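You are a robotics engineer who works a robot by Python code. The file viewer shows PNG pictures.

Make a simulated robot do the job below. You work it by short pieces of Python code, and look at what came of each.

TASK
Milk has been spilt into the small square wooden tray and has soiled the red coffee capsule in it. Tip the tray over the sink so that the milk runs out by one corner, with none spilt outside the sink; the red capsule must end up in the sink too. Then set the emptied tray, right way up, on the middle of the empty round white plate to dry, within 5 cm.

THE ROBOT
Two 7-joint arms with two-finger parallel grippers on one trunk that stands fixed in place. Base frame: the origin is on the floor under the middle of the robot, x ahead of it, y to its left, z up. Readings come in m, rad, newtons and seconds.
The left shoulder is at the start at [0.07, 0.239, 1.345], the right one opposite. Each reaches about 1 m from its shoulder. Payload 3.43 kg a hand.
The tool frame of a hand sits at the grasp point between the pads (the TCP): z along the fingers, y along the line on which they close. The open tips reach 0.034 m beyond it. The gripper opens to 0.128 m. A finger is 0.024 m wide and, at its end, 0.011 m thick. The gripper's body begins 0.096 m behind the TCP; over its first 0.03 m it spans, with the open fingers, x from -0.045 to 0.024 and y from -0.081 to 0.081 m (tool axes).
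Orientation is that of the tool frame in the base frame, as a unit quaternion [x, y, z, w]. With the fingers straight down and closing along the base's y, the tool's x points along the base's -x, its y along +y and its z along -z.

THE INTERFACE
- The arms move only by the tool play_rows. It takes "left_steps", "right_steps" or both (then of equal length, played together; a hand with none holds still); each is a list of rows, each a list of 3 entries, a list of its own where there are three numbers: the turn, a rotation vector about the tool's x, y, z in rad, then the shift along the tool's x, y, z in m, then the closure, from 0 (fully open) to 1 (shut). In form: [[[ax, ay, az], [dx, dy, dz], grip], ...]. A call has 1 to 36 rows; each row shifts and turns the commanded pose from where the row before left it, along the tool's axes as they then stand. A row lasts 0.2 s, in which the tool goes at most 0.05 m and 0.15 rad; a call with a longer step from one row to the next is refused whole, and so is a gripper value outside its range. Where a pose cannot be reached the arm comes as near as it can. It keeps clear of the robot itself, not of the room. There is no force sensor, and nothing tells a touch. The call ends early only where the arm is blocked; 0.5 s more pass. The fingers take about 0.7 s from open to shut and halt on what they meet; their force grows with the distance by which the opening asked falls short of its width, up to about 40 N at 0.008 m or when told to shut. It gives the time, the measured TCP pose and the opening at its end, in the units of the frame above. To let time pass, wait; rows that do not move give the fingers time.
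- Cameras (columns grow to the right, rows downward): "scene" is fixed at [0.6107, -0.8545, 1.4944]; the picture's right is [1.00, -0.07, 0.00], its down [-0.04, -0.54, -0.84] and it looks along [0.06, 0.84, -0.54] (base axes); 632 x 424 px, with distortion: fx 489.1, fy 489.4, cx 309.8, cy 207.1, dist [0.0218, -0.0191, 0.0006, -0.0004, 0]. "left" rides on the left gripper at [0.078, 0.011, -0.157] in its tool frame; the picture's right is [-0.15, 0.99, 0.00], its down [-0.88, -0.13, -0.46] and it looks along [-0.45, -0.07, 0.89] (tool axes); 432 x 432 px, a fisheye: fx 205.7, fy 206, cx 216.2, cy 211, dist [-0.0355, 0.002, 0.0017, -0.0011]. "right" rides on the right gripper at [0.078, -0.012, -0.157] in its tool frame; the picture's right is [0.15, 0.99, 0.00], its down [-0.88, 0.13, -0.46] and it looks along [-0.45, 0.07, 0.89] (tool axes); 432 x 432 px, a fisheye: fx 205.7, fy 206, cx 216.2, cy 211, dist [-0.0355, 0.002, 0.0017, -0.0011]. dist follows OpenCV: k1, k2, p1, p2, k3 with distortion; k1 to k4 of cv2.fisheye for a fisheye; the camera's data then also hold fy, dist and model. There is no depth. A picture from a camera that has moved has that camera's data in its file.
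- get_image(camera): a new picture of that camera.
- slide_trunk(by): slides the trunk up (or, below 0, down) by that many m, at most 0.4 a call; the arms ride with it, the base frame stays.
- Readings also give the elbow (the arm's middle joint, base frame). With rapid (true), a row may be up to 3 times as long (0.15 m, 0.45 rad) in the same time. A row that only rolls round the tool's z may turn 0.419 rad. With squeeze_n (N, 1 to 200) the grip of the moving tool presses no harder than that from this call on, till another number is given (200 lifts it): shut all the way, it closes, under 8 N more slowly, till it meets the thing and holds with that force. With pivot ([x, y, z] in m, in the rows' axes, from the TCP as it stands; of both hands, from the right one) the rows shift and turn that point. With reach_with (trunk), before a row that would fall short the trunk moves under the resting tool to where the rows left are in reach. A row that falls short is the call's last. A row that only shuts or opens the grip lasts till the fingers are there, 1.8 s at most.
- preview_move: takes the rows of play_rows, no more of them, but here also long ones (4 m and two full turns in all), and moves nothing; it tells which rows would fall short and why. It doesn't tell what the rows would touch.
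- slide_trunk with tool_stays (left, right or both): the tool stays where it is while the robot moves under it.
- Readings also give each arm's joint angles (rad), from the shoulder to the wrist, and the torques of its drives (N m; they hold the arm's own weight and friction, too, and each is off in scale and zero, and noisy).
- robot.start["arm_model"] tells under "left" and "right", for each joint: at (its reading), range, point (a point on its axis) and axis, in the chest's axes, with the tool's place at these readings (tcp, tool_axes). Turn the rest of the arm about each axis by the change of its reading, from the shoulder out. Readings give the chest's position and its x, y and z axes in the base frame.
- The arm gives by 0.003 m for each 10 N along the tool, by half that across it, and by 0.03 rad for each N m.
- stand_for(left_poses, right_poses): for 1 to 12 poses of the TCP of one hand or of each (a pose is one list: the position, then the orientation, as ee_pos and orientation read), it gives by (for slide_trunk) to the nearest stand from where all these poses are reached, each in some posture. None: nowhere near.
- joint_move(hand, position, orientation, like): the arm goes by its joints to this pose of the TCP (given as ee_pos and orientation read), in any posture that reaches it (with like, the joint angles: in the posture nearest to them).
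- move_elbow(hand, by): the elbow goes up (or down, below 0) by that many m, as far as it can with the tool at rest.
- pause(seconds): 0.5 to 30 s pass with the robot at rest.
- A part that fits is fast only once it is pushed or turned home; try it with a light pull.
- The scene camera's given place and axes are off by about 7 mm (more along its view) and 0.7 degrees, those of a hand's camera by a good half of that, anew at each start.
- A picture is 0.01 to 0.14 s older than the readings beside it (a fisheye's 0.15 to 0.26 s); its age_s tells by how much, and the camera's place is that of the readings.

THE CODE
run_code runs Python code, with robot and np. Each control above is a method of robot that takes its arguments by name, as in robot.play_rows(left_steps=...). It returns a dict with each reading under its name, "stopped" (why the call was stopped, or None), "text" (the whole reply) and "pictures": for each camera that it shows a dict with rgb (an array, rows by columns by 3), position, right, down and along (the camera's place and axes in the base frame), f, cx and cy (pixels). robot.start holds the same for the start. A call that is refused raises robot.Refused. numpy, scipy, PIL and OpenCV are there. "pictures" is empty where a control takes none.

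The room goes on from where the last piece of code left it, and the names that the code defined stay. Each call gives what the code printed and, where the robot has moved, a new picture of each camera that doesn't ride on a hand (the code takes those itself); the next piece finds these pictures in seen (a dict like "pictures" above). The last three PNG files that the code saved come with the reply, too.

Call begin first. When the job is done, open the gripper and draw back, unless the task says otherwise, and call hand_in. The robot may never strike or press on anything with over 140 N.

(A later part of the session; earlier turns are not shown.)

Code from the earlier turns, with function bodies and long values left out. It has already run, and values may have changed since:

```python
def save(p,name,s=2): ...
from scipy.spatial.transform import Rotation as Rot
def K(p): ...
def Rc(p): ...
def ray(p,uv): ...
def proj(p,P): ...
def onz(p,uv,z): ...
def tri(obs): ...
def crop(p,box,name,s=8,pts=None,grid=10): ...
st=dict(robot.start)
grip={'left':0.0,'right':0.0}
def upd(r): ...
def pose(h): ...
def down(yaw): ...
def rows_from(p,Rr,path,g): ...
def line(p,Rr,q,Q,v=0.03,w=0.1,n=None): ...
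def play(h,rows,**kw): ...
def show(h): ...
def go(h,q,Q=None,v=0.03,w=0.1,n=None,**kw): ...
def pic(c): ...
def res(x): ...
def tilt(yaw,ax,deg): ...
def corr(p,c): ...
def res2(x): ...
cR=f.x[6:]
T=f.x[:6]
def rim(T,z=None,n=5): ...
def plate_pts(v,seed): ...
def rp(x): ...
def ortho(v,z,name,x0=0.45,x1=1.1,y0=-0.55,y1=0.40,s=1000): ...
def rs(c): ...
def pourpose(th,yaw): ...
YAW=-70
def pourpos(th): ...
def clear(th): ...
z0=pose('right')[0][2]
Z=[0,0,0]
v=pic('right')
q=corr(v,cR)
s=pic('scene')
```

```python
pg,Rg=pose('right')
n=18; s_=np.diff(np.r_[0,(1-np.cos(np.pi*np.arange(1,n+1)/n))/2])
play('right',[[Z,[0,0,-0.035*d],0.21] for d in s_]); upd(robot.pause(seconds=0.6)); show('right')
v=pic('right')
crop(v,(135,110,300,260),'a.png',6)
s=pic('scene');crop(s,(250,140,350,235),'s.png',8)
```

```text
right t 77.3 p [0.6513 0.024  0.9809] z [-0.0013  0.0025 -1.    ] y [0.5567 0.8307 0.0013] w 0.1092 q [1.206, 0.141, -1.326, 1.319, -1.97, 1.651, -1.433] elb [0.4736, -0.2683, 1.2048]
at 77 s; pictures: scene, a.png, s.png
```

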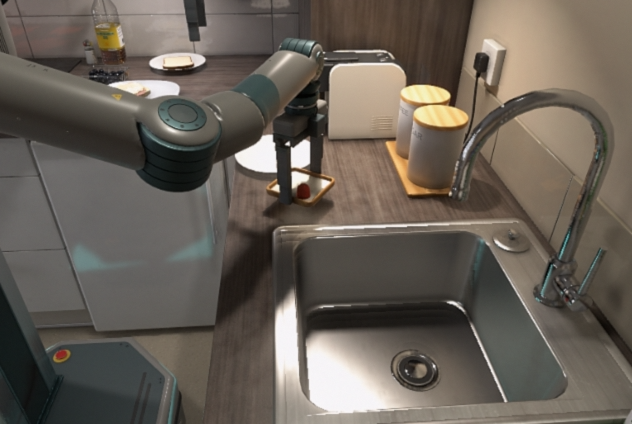

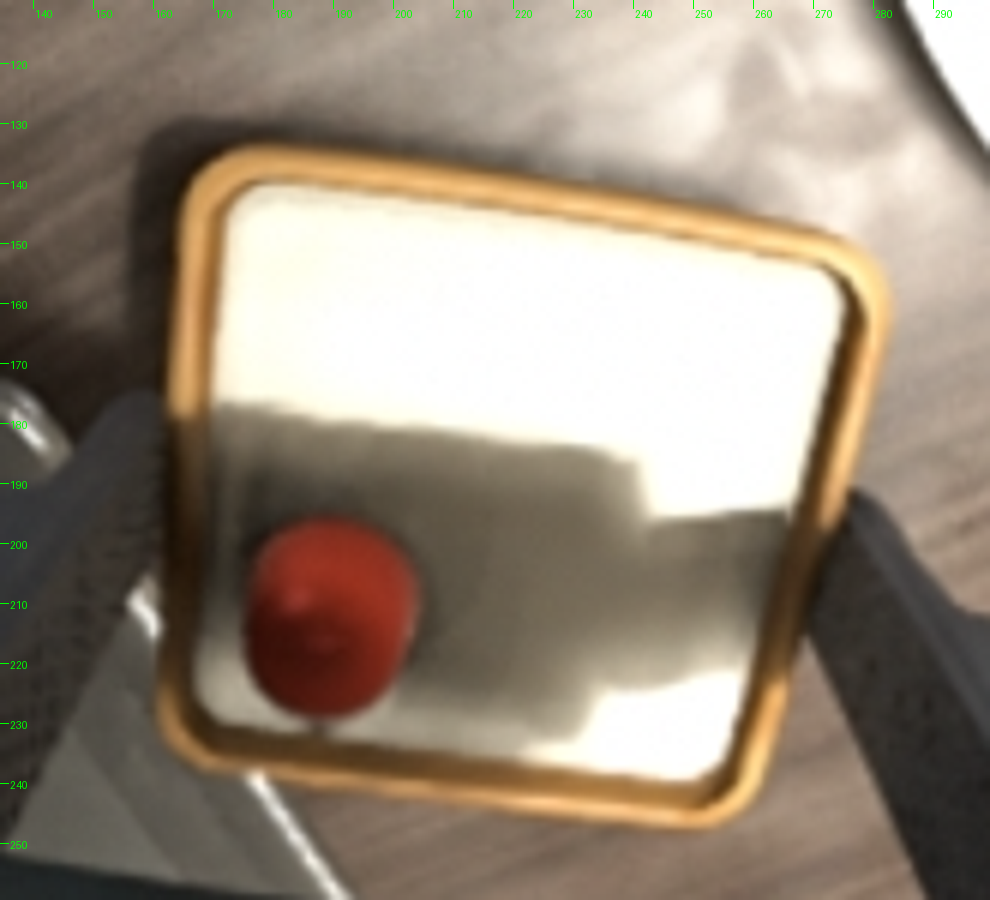

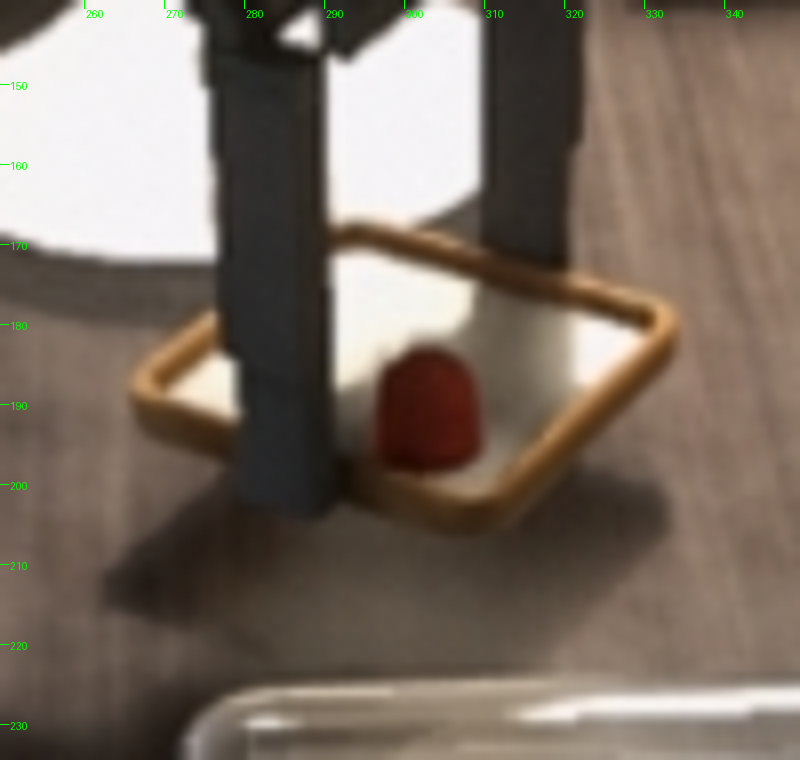

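```python
go('right',[0.742,-0.205,0.978],down(YAW),n=36)
upd(robot.pause(seconds=0.6))
v=pic('right'); save(v,'r.png')
s=pic('scene');crop(s,(240,150,460,330),'s.png',5,grid=20)
```

```text
right t 84.6 p [ 0.7423 -0.2066  0.9773] z [-0.0016  0.0011 -1.    ] y [ 0.9385  0.3454 -0.0011] w 0.1092 q [1.208, 0.421, -1.218, 1.134, -1.953, 1.599, -1.274] elb [0.4503, -0.3871, 1.215]
at 85 s; pictures: scene, r.png, s.png
```

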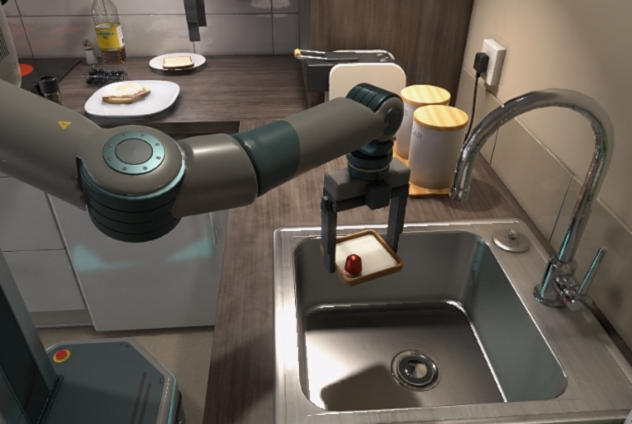

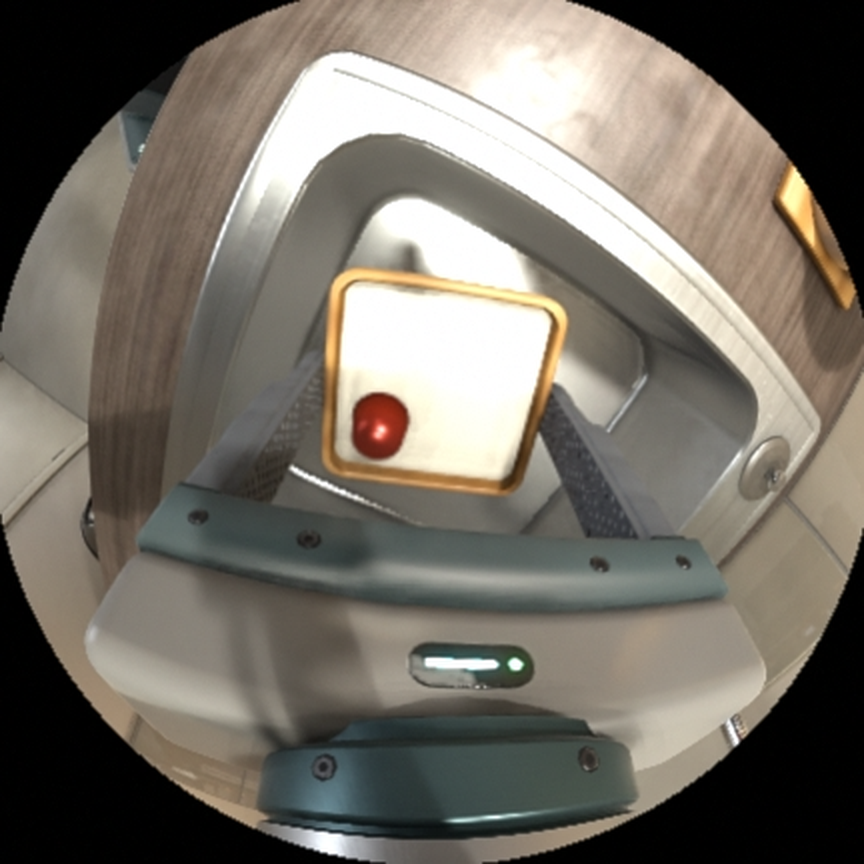

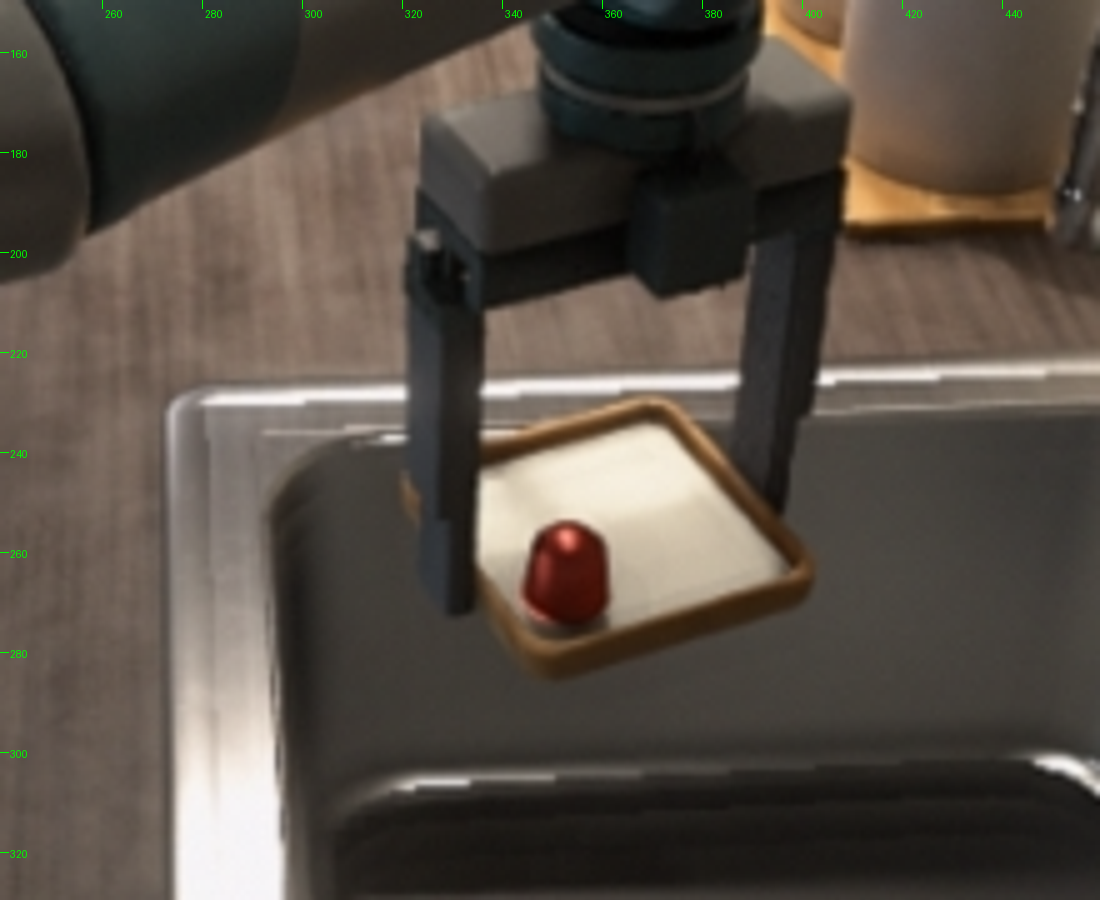

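```python
def pourpos(th): return np.array([0.745,-0.215,0.935+0.155*np.clip((th-35)/75,0,1)])
print([ (th,)+clear(th)[:2] for th in range(0,121,10)])
go('right',pourpos(0),down(YAW),n=16)
go('right',pourpos(11),pourpose(11,YAW),n=36)
v=pic('right'); crop(v,(135,110,300,260),'a.png',6)
s=pic('scene');crop(s,(270,200,490,420),'s.png',4,grid=20)
```

```text
[(0, np.float64(0.056), np.float64(1.031)), (10, np.float64(0.039), np.float64(1.012)), (20, np.float64(0.042), np.float64(0.991)), (30, np.float64(0.062), np.float64(0.969)), (40, np.float64(0.077), np.float64(0.955)), (50, np.float64(0.082), np.float64(0.952)), (60, np.float64(0.084), np.float64(0.949)), (70, np.float64(0.088), np.float64(0.947)), (80, np.float64(0.093), np.float64(0.947)), (90, np.float64(0.096), np.float64(0.95)), (100, np.float64(0.098), np.float64(0.942)), (110, np.float64(0.098), np.float64(0.939)), (120, np.float64(0.102), np.float64(0.919))]
right t 88.6 p [ 0.7448 -0.2147  0.9361] z [ 4.4e-03 -7.0e-04 -1.0e+00] y [0.9424 0.3344 0.0039] w 0.1092 q [1.166, 0.412, -1.236, 1.072, -1.977, 1.524, -1.307] elb [0.4451, -0.384, 1.2011]
right t 95.8 p [ 0.7444 -0.2148  0.9357] z [ 0.0806  0.1744 -0.9814] y [0.9334 0.3322 0.1357] w 0.1092 q [1.089, 0.492, -1.127, 1.164, -1.93, 1.408, -1.354] elb [0.4228, -0.4156, 1.1821]
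at 96 s; pictures: scene, a.png, s.png
```

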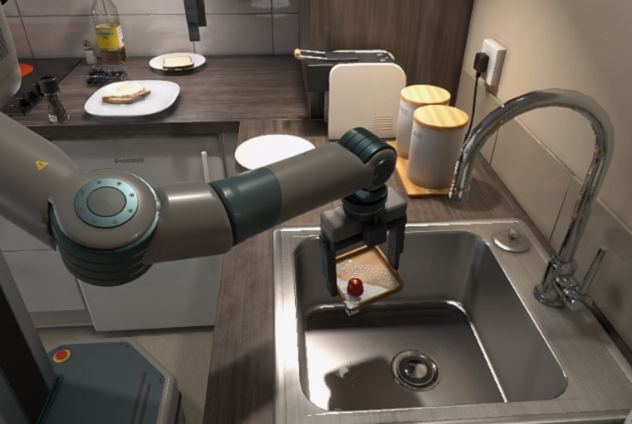

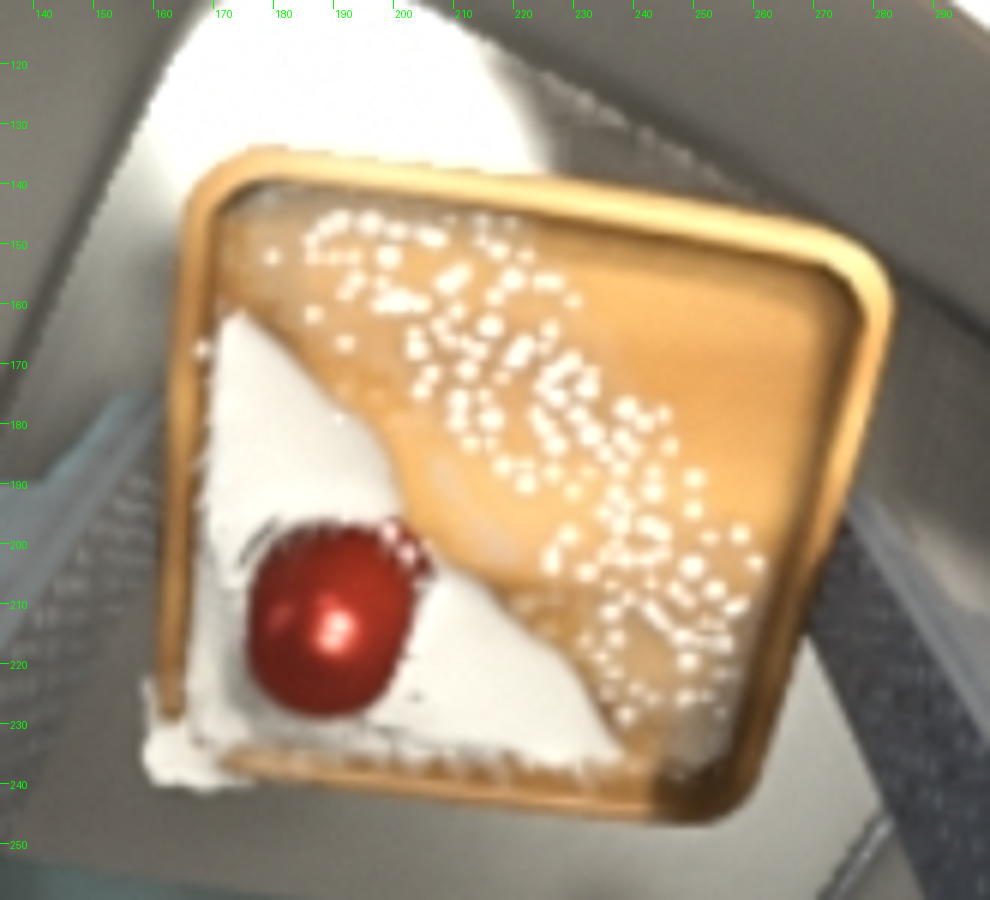

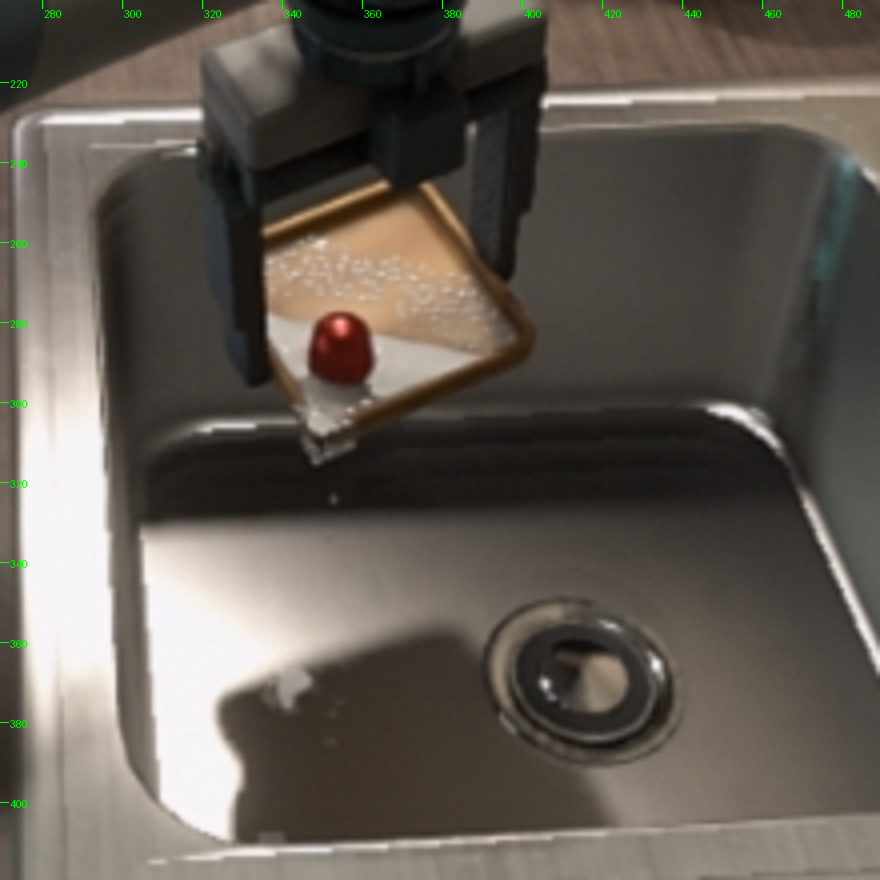

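```python
go('right',pourpos(20),pourpose(20,YAW),n=36)
v=pic('right'); crop(v,(135,110,300,260),'b.png',5)
go('right',pourpos(35),pourpose(35,YAW),n=36)
v=pic('right'); crop(v,(135,110,300,260),'a.png',5)
s=pic('scene');crop(s,(270,200,490,420),'s.png',4,grid=20)
```

```text
right t 107.8 p [ 0.7445 -0.2144  0.9363] z [ 0.1419  0.3138 -0.9388] y [0.9204 0.3072 0.2418] w 0.1092 q [1.03, 0.548, -1.059, 1.216, -1.866, 1.3, -1.407] elb [0.4056, -0.4389, 1.1671]
right t 115.9 p [ 0.7448 -0.2143  0.9357] z [ 0.2405  0.5148 -0.8229] y [0.8881 0.2254 0.4006] w 0.1091 q [0.915, 0.611, -0.941, 1.255, -1.733, 1.122, -1.539] elb [0.3715, -0.4648, 1.1416]
at 116 s; pictures: scene, b.png, a.png, s.png
```

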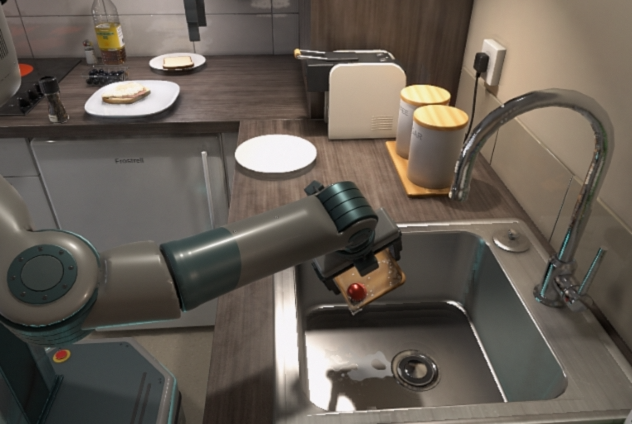

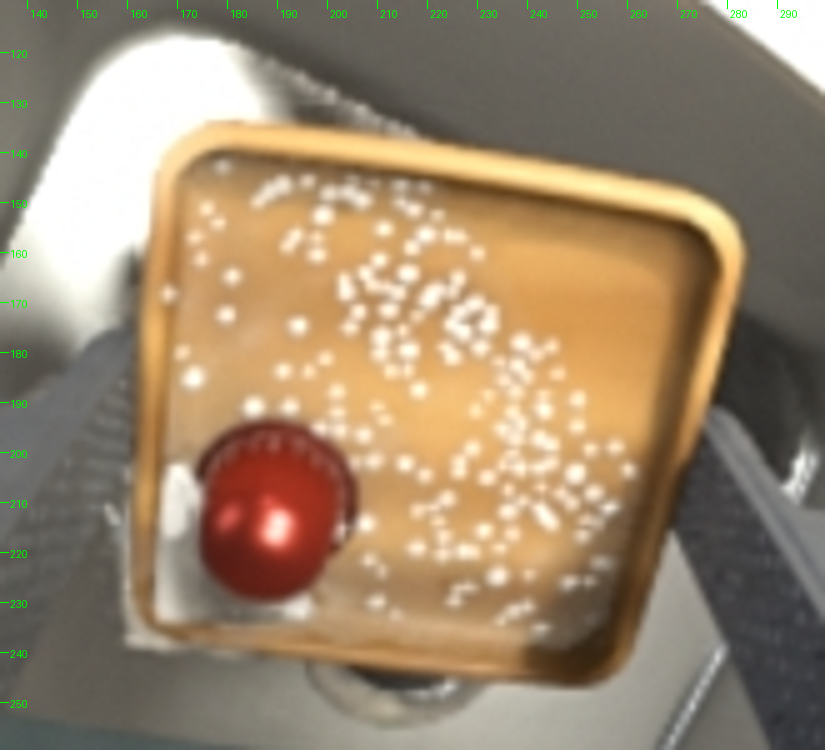

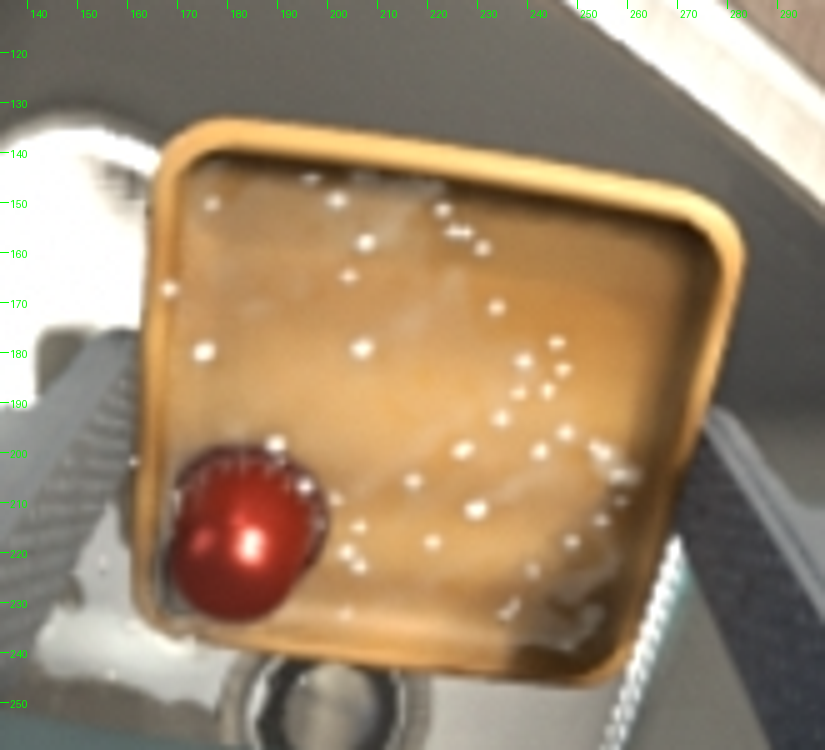

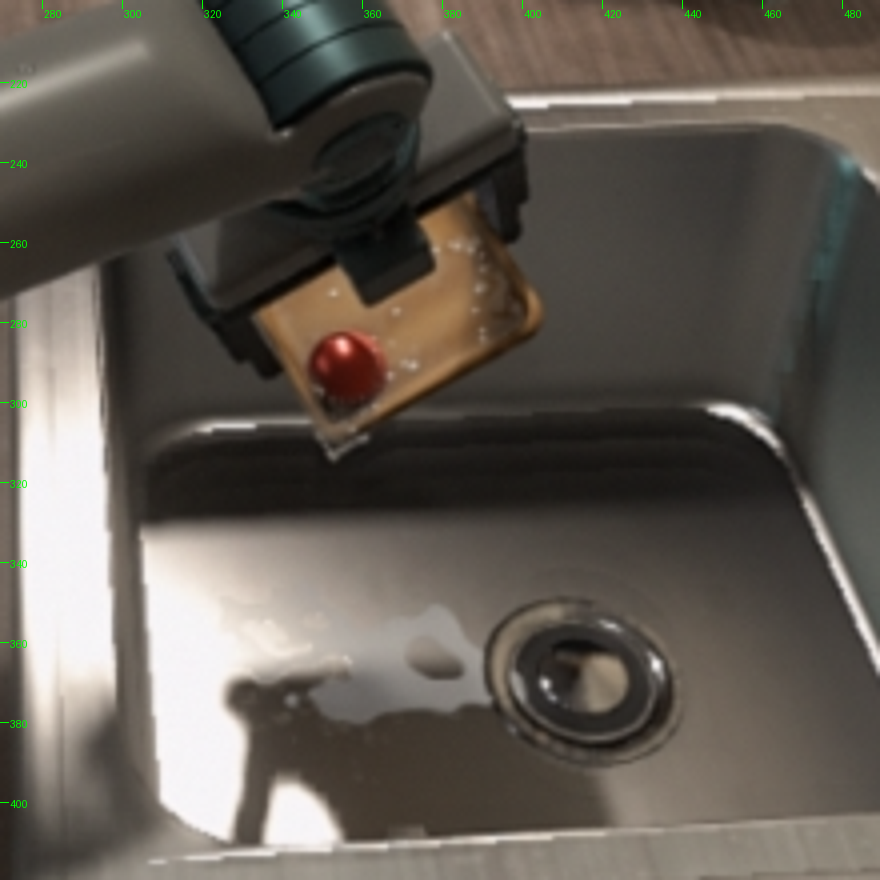

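```python
def red(v):
    a=v['rgb'][120:260,150:295].astype(int); return int(((a[...,0]>1.9*a[...,1])&(a[...,0]>1.9*a[...,2])&(a[...,0]>50)).sum())
print(red(v))
for th in (50,62,74,86):
    go('right',pourpos(th),pourpose(th,YAW),n=20)
    upd(robot.pause(seconds=1.0)); v=pic('right'); print(th,red(v))
    if red(v)<100: break
save(v,'a.png')
s=pic('scene');crop(s,(270,200,490,420),'s.png',4,grid=20)
```

```text
632
right t 121.1 p [ 0.7459 -0.2168  0.9665] z [ 0.3308  0.6962 -0.6371] y [0.8289 0.1084 0.5488] w 0.1091 q [0.806, 0.654, -0.791, 1.29, -1.529, 1.005, -1.724] elb [0.3396, -0.4823, 1.1205]
50 656
right t 126.4 p [ 0.7462 -0.2136  0.9899] z [ 0.3671  0.801  -0.4729] y [0.7826 0.0088 0.6225] w 0.1091 q [0.73, 0.646, -0.668, 1.279, -1.358, 0.972, -1.892] elb [0.3259, -0.4822, 1.1059]
62 651
right t 131.7 p [ 0.7433 -0.2161  1.0151] z [ 0.4072  0.871  -0.275 ] y [ 0.7224 -0.1229  0.6804] w 0.1091 q [0.646, 0.616, -0.529, 1.262, -1.187, 0.967, -2.065] elb [0.3106, -0.4742, 1.0836]
74 676
right t 137.0 p [ 0.7451 -0.2152  1.0389] z [ 0.4228  0.9035 -0.0696] y [ 0.6613 -0.2551  0.7054] w 0.1091 q [0.597, 0.546, -0.401, 1.201, -1.031, 1.019, -2.234] elb [0.3042, -0.4525, 1.0593]
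86 575
at 138 s; pictures: scene, a.png, s.png
```

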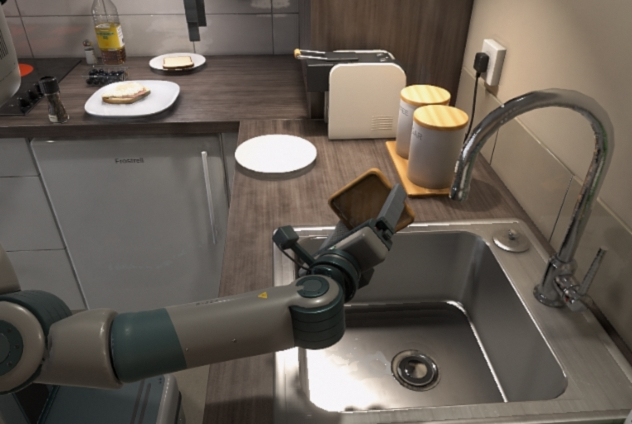

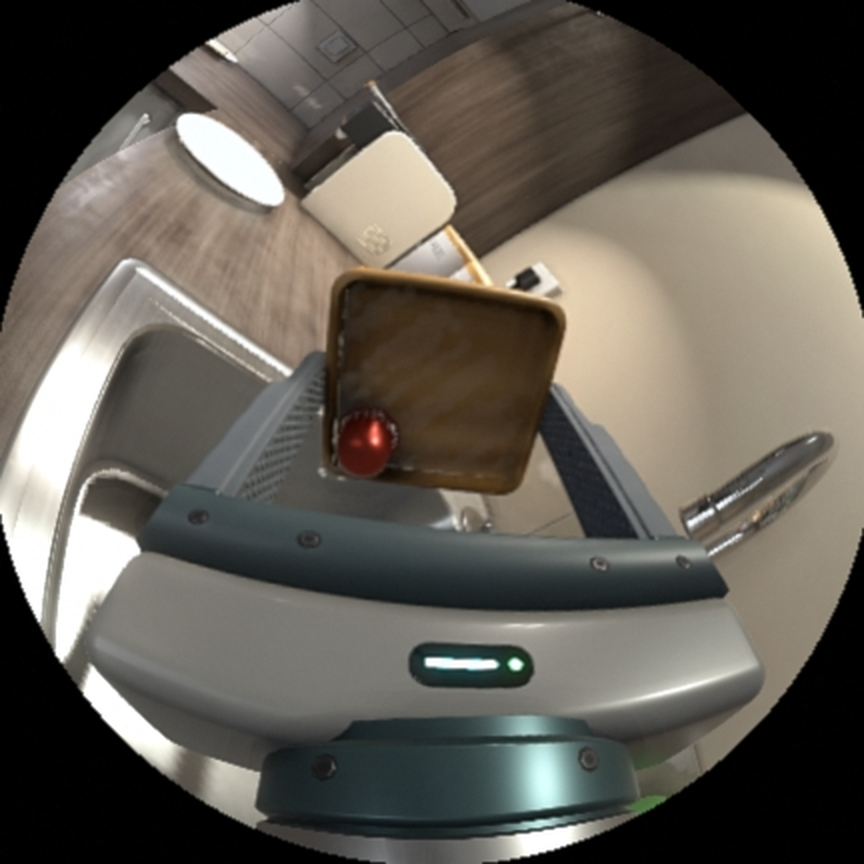

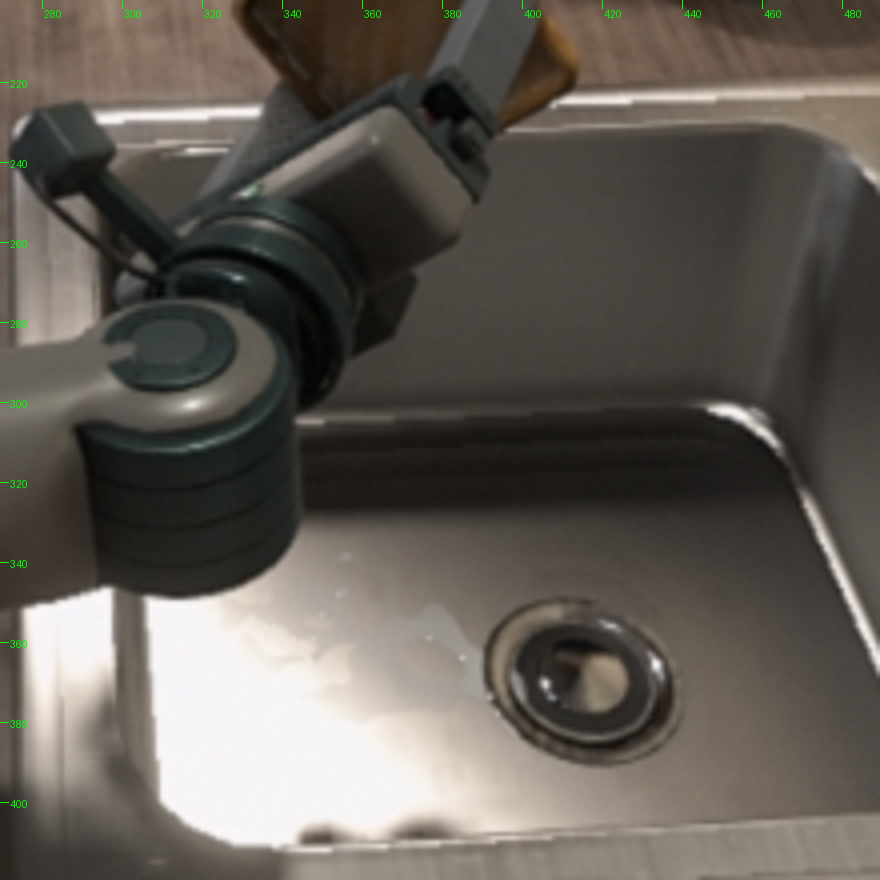

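```python
for th,z in ((94,1.045),(102,1.06),(110,1.085)):
    go('right',[0.748,-0.218,z],pourpose(th,YAW),n=14)
    upd(robot.pause(seconds=1.5)); v=pic('right'); print(th,red(v))
    if red(v)<100: break
save(v,'a.png')
s=pic('scene');crop(s,(270,200,590,420),'s.png',3,grid=20)
```

```text
right t 141.0 p [ 0.7477 -0.2181  1.0451] z [0.4219 0.9039 0.0711] y [ 0.6213 -0.3453  0.7034] w 0.1091 q [0.583, 0.483, -0.321, 1.115, -0.934, 1.087, -2.358] elb [0.3072, -0.4289, 1.0488]
94 462
right t 145.4 p [ 0.7476 -0.2173  1.059 ] z [0.4165 0.8856 0.2056] y [ 0.577  -0.4322  0.693 ] w 0.1091 q [0.571, 0.429, -0.25, 1.068, -0.853, 1.141, -2.445] elb [0.311, -0.4106, 1.0361]
102 523
right t 149.9 p [ 0.7482 -0.2174  1.0862] z [0.3986 0.8517 0.3401] y [ 0.5393 -0.5177  0.6642] w 0.1091 q [0.576, 0.382, -0.192, 1.035, -0.777, 1.194, -2.489] elb [0.3149, -0.3927, 1.0344]
110 652
at 151 s; pictures: scene, a.png, s.png
```

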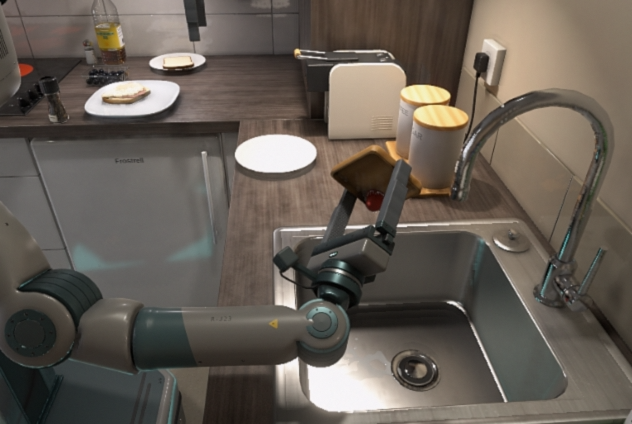

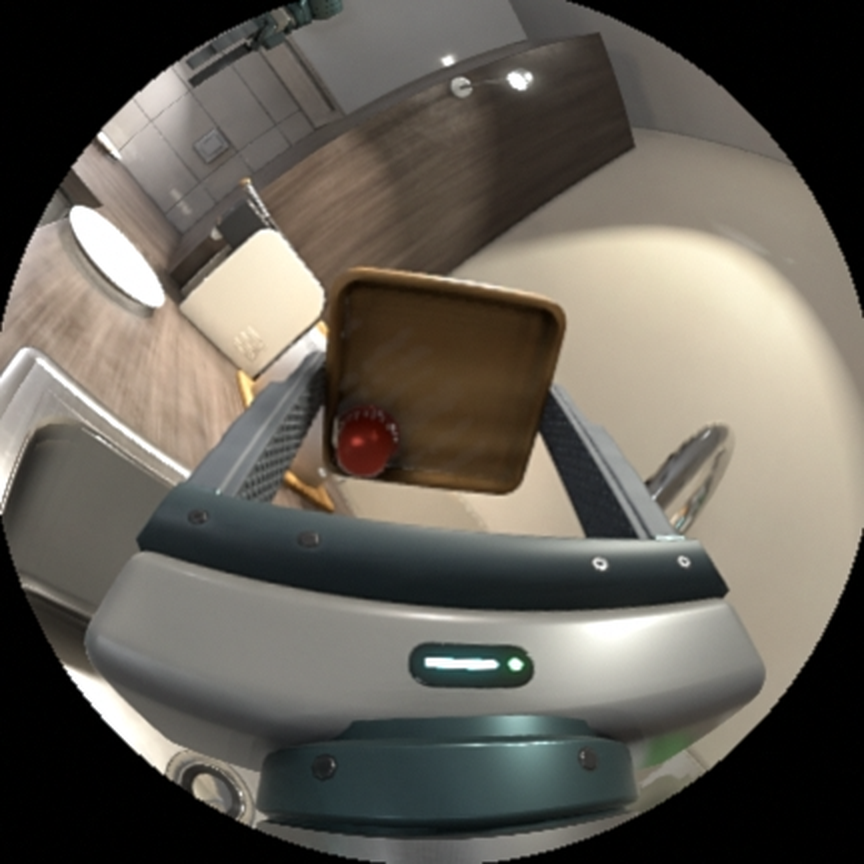

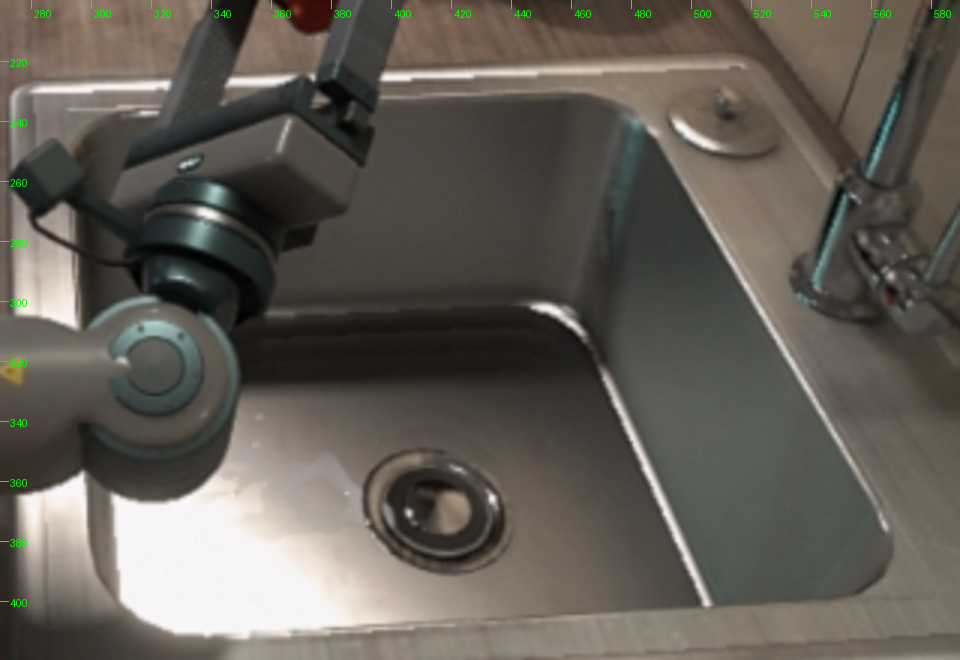

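```python
def PP(th): return np.array([0.738,-0.24,1.0-0.236*np.cos(np.radians(th))])
p,Rr=pose('right')
path=[(PP(th),pourpose(th,YAW)) for th in (110,115,120,125,130,135,140,145)]
print(robot.preview_move(right_steps=rows_from(p,Rr,path,0.21))['text'])
fz=np.array([[0.863,-0.285,z] for z in np.arange(1.11,1.23,.01)]+[[0.894,-0.285,1.247]])
for P,Q in path:
    body=P+Q.apply([[x,y,z] for x in(-.03,.03) for y in(-.09,0,.09) for z in(-.096,-.13,-.16)]+[[-.06,y,z] for y in(-.025,.025) for z in(-.11,-.16)])
    tr=P+Q.apply([[x,y,.03] for x in(-.055,.055) for y in(-.055,.055)]+[[0,.075,z] for z in(-.09,-.03,.03)])
    print(P.round(3),'body z',body[:,2].min().round(3),'faucet',np.linalg.norm(np.r_[body,tr][:,None]-fz[None],axis=2).min().round(3),'caps',(P+Q.apply([-.032,-.032,.016])).round(3))
```

```text
every row is in reach
[ 0.738 -0.24   1.081] body z 0.946 faucet 0.06 caps [ 0.751 -0.212  1.044]
[ 0.738 -0.24   1.1  ] body z 0.955 faucet 0.057 caps [ 0.752 -0.21   1.065]
[ 0.738 -0.24   1.118] body z 0.965 faucet 0.056 caps [ 0.753 -0.207  1.087]
[ 0.738 -0.24   1.135] body z 0.974 faucet 0.056 caps [ 0.755 -0.205  1.107]
[ 0.738 -0.24   1.152] body z 0.984 faucet 0.056 caps [ 0.755 -0.203  1.127]
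[ 0.738 -0.24   1.167] body z 0.994 faucet 0.055 caps [ 0.756 -0.201  1.146]
[ 0.738 -0.24   1.181] body z 1.004 faucet 0.055 caps [ 0.757 -0.199  1.164]
[ 0.738 -0.24   1.193] body z 1.014 faucet 0.055 caps [ 0.758 -0.198  1.18 ]
at 151 s; pictures: scene
```

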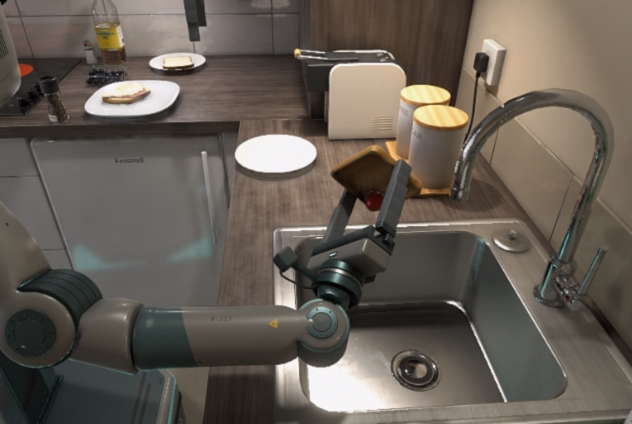

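```python
for th in (113,119,125,131):
    go('right',PP(th)-[0,0,0.005],pourpose(th,YAW),n=12)
    upd(robot.pause(seconds=1.5)); v=pic('right'); print(th,red(v))
    if red(v)<100: break
save(v,'a.png')
s=pic('scene');crop(s,(270,200,590,420),'s.png',3,grid=20)
```

```text
right t 154.2 p [ 0.7378 -0.2397  1.0853] z [0.3891 0.8337 0.3918] y [ 0.5261 -0.5502  0.6485] w 0.1091 q [0.56, 0.387, -0.152, 1.009, -0.73, 1.253, -2.515] elb [0.3081, -0.3959, 1.0292]
113 609
right t 158.6 p [ 0.7382 -0.2413  1.1114] z [0.3663 0.7939 0.4854] y [ 0.4938 -0.608   0.6217] w 0.1091 q [0.571, 0.354, -0.112, 1.002, -0.679, 1.283, -2.532] elb [0.3161, -0.3831, 1.0281]
119 619
right t 162.8 p [ 0.7385 -0.2381  1.1288] z [0.345  0.7465 0.569 ] y [ 0.4707 -0.6621  0.5831] w 0.1091 q [0.578, 0.316, -0.079, 0.995, -0.632, 1.304, -2.548] elb [0.3218, -0.3719, 1.026]
125 584
right t 166.8 p [ 0.7374 -0.2411  1.1498] z [0.3211 0.6826 0.6565] y [ 0.4505 -0.7198  0.5281] w 0.1091 q [0.585, 0.276, -0.038, 0.988, -0.578, 1.326, -2.557] elb [0.3247, -0.3571, 1.0271]
131 575
at 168 s; pictures: scene, a.png, s.png
```

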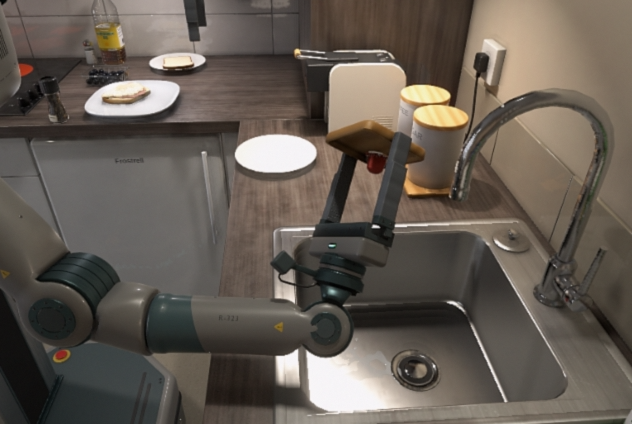

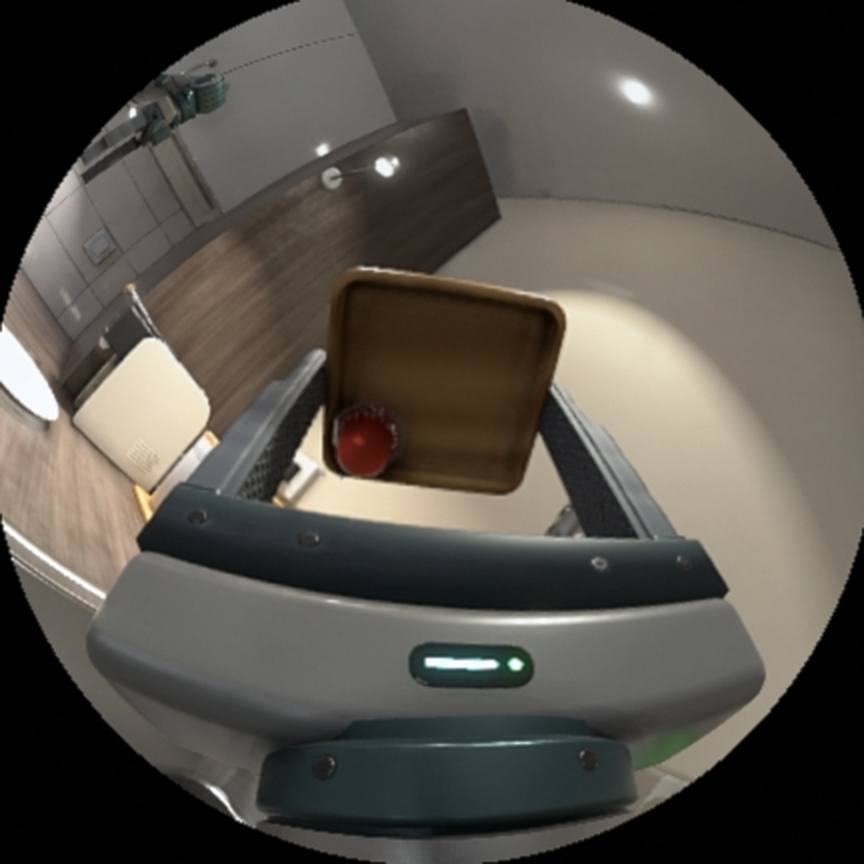

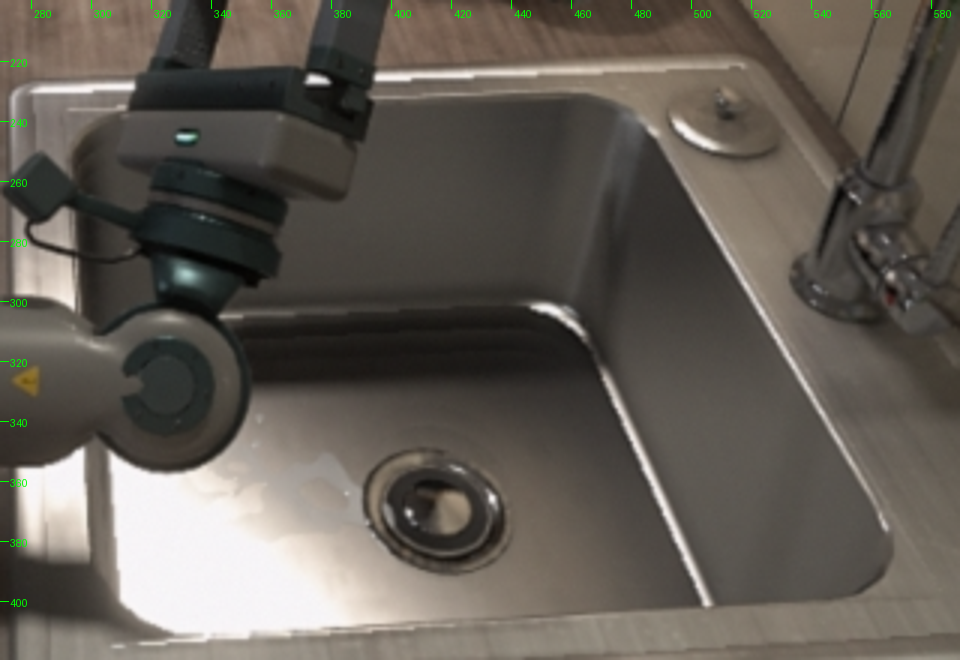

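```python
w=dict(v); w['rgb']=(255*(v['rgb']/255.)**0.6).astype(np.uint8)
crop(w,(150,185,220,250),'a.png',13)
w=dict(s); w['rgb']=(255*(s['rgb']/255.)**0.6).astype(np.uint8)
crop(w,(320,110,430,190),'s.png',10)
lv=pic('left');save(lv,'l.png')
```

```text
at 168 s; pictures: a.png, s.png, l.png
```

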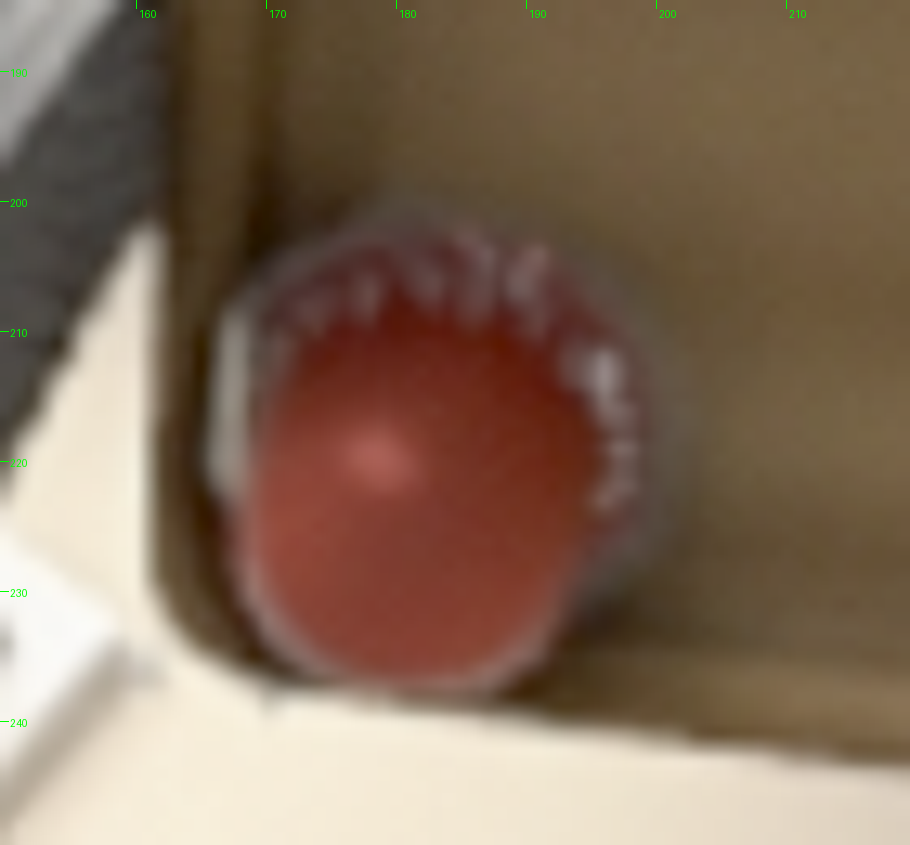

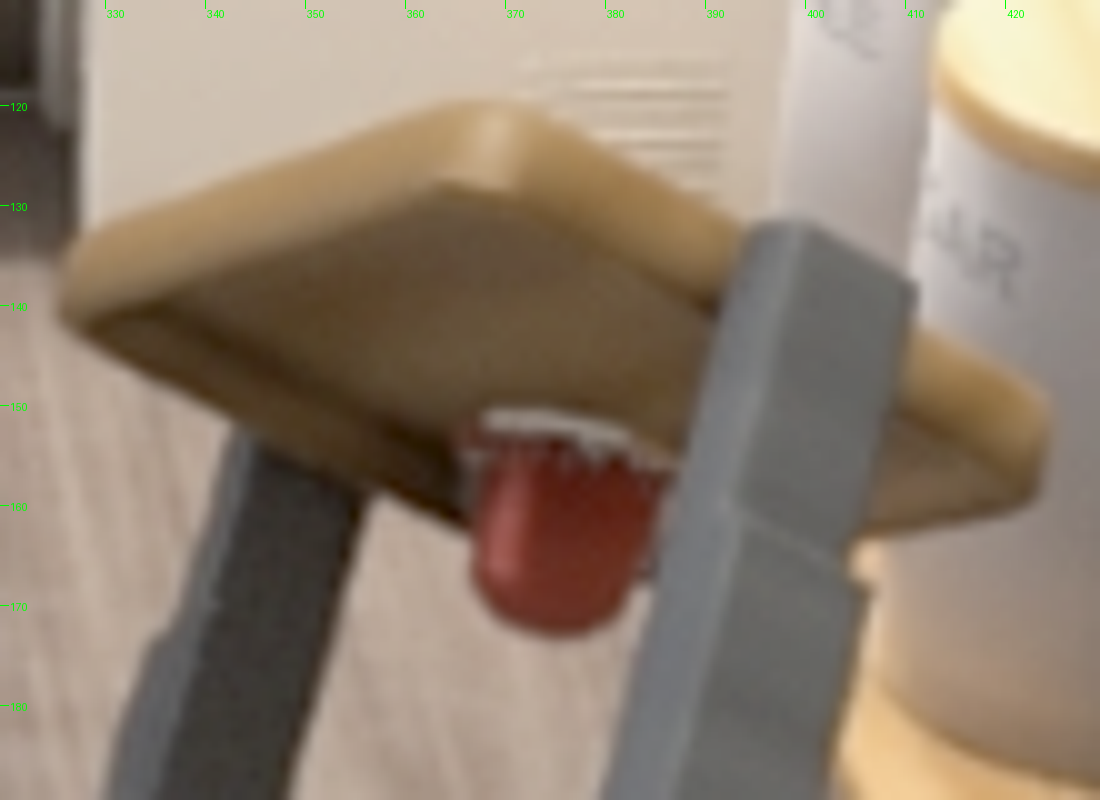

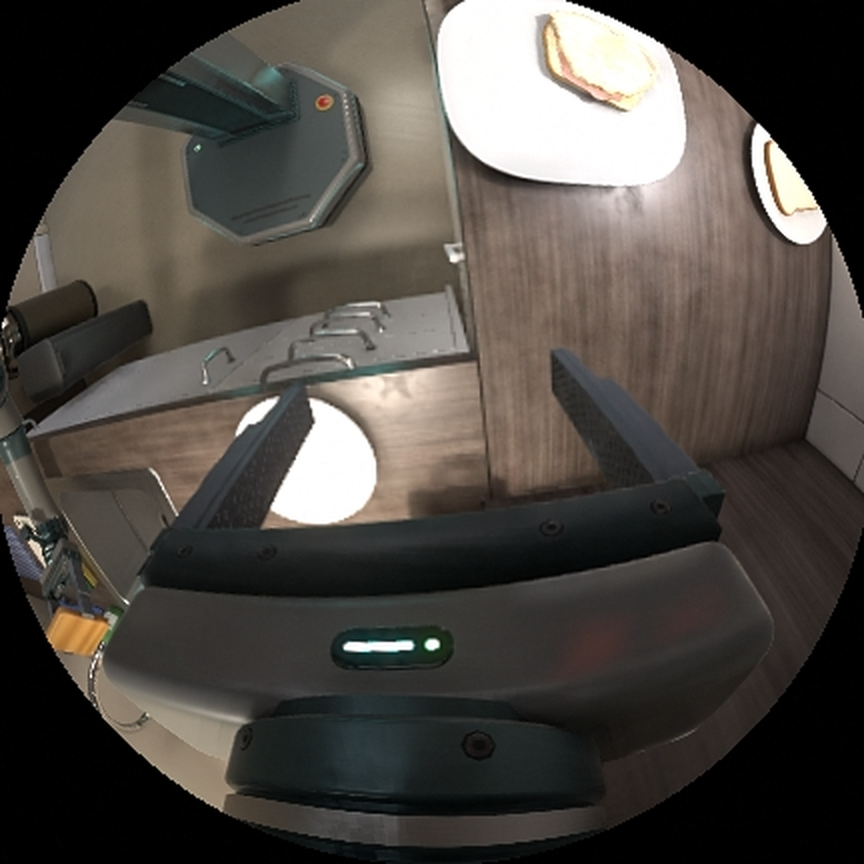

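```python
p,Rr=pose('right')
P1=np.array([0.735,-0.24,1.135])
def rollpose(th,ph): return pourpose(th,YAW)*Rot.from_euler('z',ph,degrees=True)
path=[(P1,rollpose(128,ph)) for ph in (15,30,45,60,75)]
t_=robot.preview_move(right_steps=rows_from(p,Rr,path,0.21))['text'];print(t_)
for P,Q in path:
    body=P+Q.apply([[x,y,z] for x in(-.03,.03) for y in(-.09,0,.09) for z in(-.096,-.13,-.16)]+[[-.06,y,z] for y in(-.025,.025) for z in(-.11,-.16)])
    tr=P+Q.apply([[x,y,.03] for x in(-.055,.055) for y in(-.055,.055)]+[[0,.075,z] for z in(-.09,-.03,.03)])
    print('body z',body[:,2].min().round(3),'faucet',np.linalg.norm(np.r_[body,tr][:,None]-fz[None],axis=2).min().round(3),'caps',(P+Q.apply([-.032,-.032,.016])).round(3),Q.inv().apply([0,0,-1]).round(2))
if 'every row' in t_:
    for ph in (20,40,55):
        go('right',P1,rollpose(128,ph),n=14)
        upd(robot.pause(seconds=1.5)); v=pic('right'); print(ph,red(v))
        if red(v)<100: break
save(v,'a.png')
s=pic('scene');crop(s,(270,200,590,420),'s.png',3,grid=20)
```

```text
every row is in reach
body z 0.981 faucet 0.064 caps [ 0.741 -0.199  1.11 ] [-0.68 -0.39 -0.62]
body z 0.986 faucet 0.063 caps [ 0.73  -0.197  1.114] [-0.76 -0.2  -0.62]
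body z 0.989 faucet 0.061 caps [ 0.72  -0.197  1.12 ] [-0.79 -0.   -0.62]
body z 0.986 faucet 0.066 caps [ 0.711 -0.199  1.127] [-0.76  0.2  -0.62]
body z 0.981 faucet 0.06 caps [ 0.704 -0.204  1.136] [-0.68  0.39 -0.62]
right t 171.4 p [ 0.735  -0.2416  1.1346] z [0.3338 0.7117 0.6181] y [ 0.7041 -0.6243  0.3384] w 0.1091 q [0.578, 0.319, -0.115, 0.984, -0.538, 1.307, -2.257] elb [0.3218, -0.3707, 1.0262]
20 573
right t 176.1 p [ 0.734  -0.2392  1.1353] z [0.3317 0.7151 0.6153] y [ 0.881  -0.4681  0.069 ] w 0.1091 q [0.576, 0.353, -0.183, 0.998, -0.469, 1.281, -1.925] elb [0.3174, -0.3808, 1.0295]
40 591
right t 180.6 p [ 0.7348 -0.2395  1.1348] z [0.336  0.715  0.6131] y [ 0.9373 -0.318  -0.1428] w 0.1091 q [0.581, 0.375, -0.234, 0.998, -0.415, 1.264, -1.686] elb [0.3181, -0.387, 1.0334]
55 528
at 182 s; pictures: scene, a.png, s.png
```

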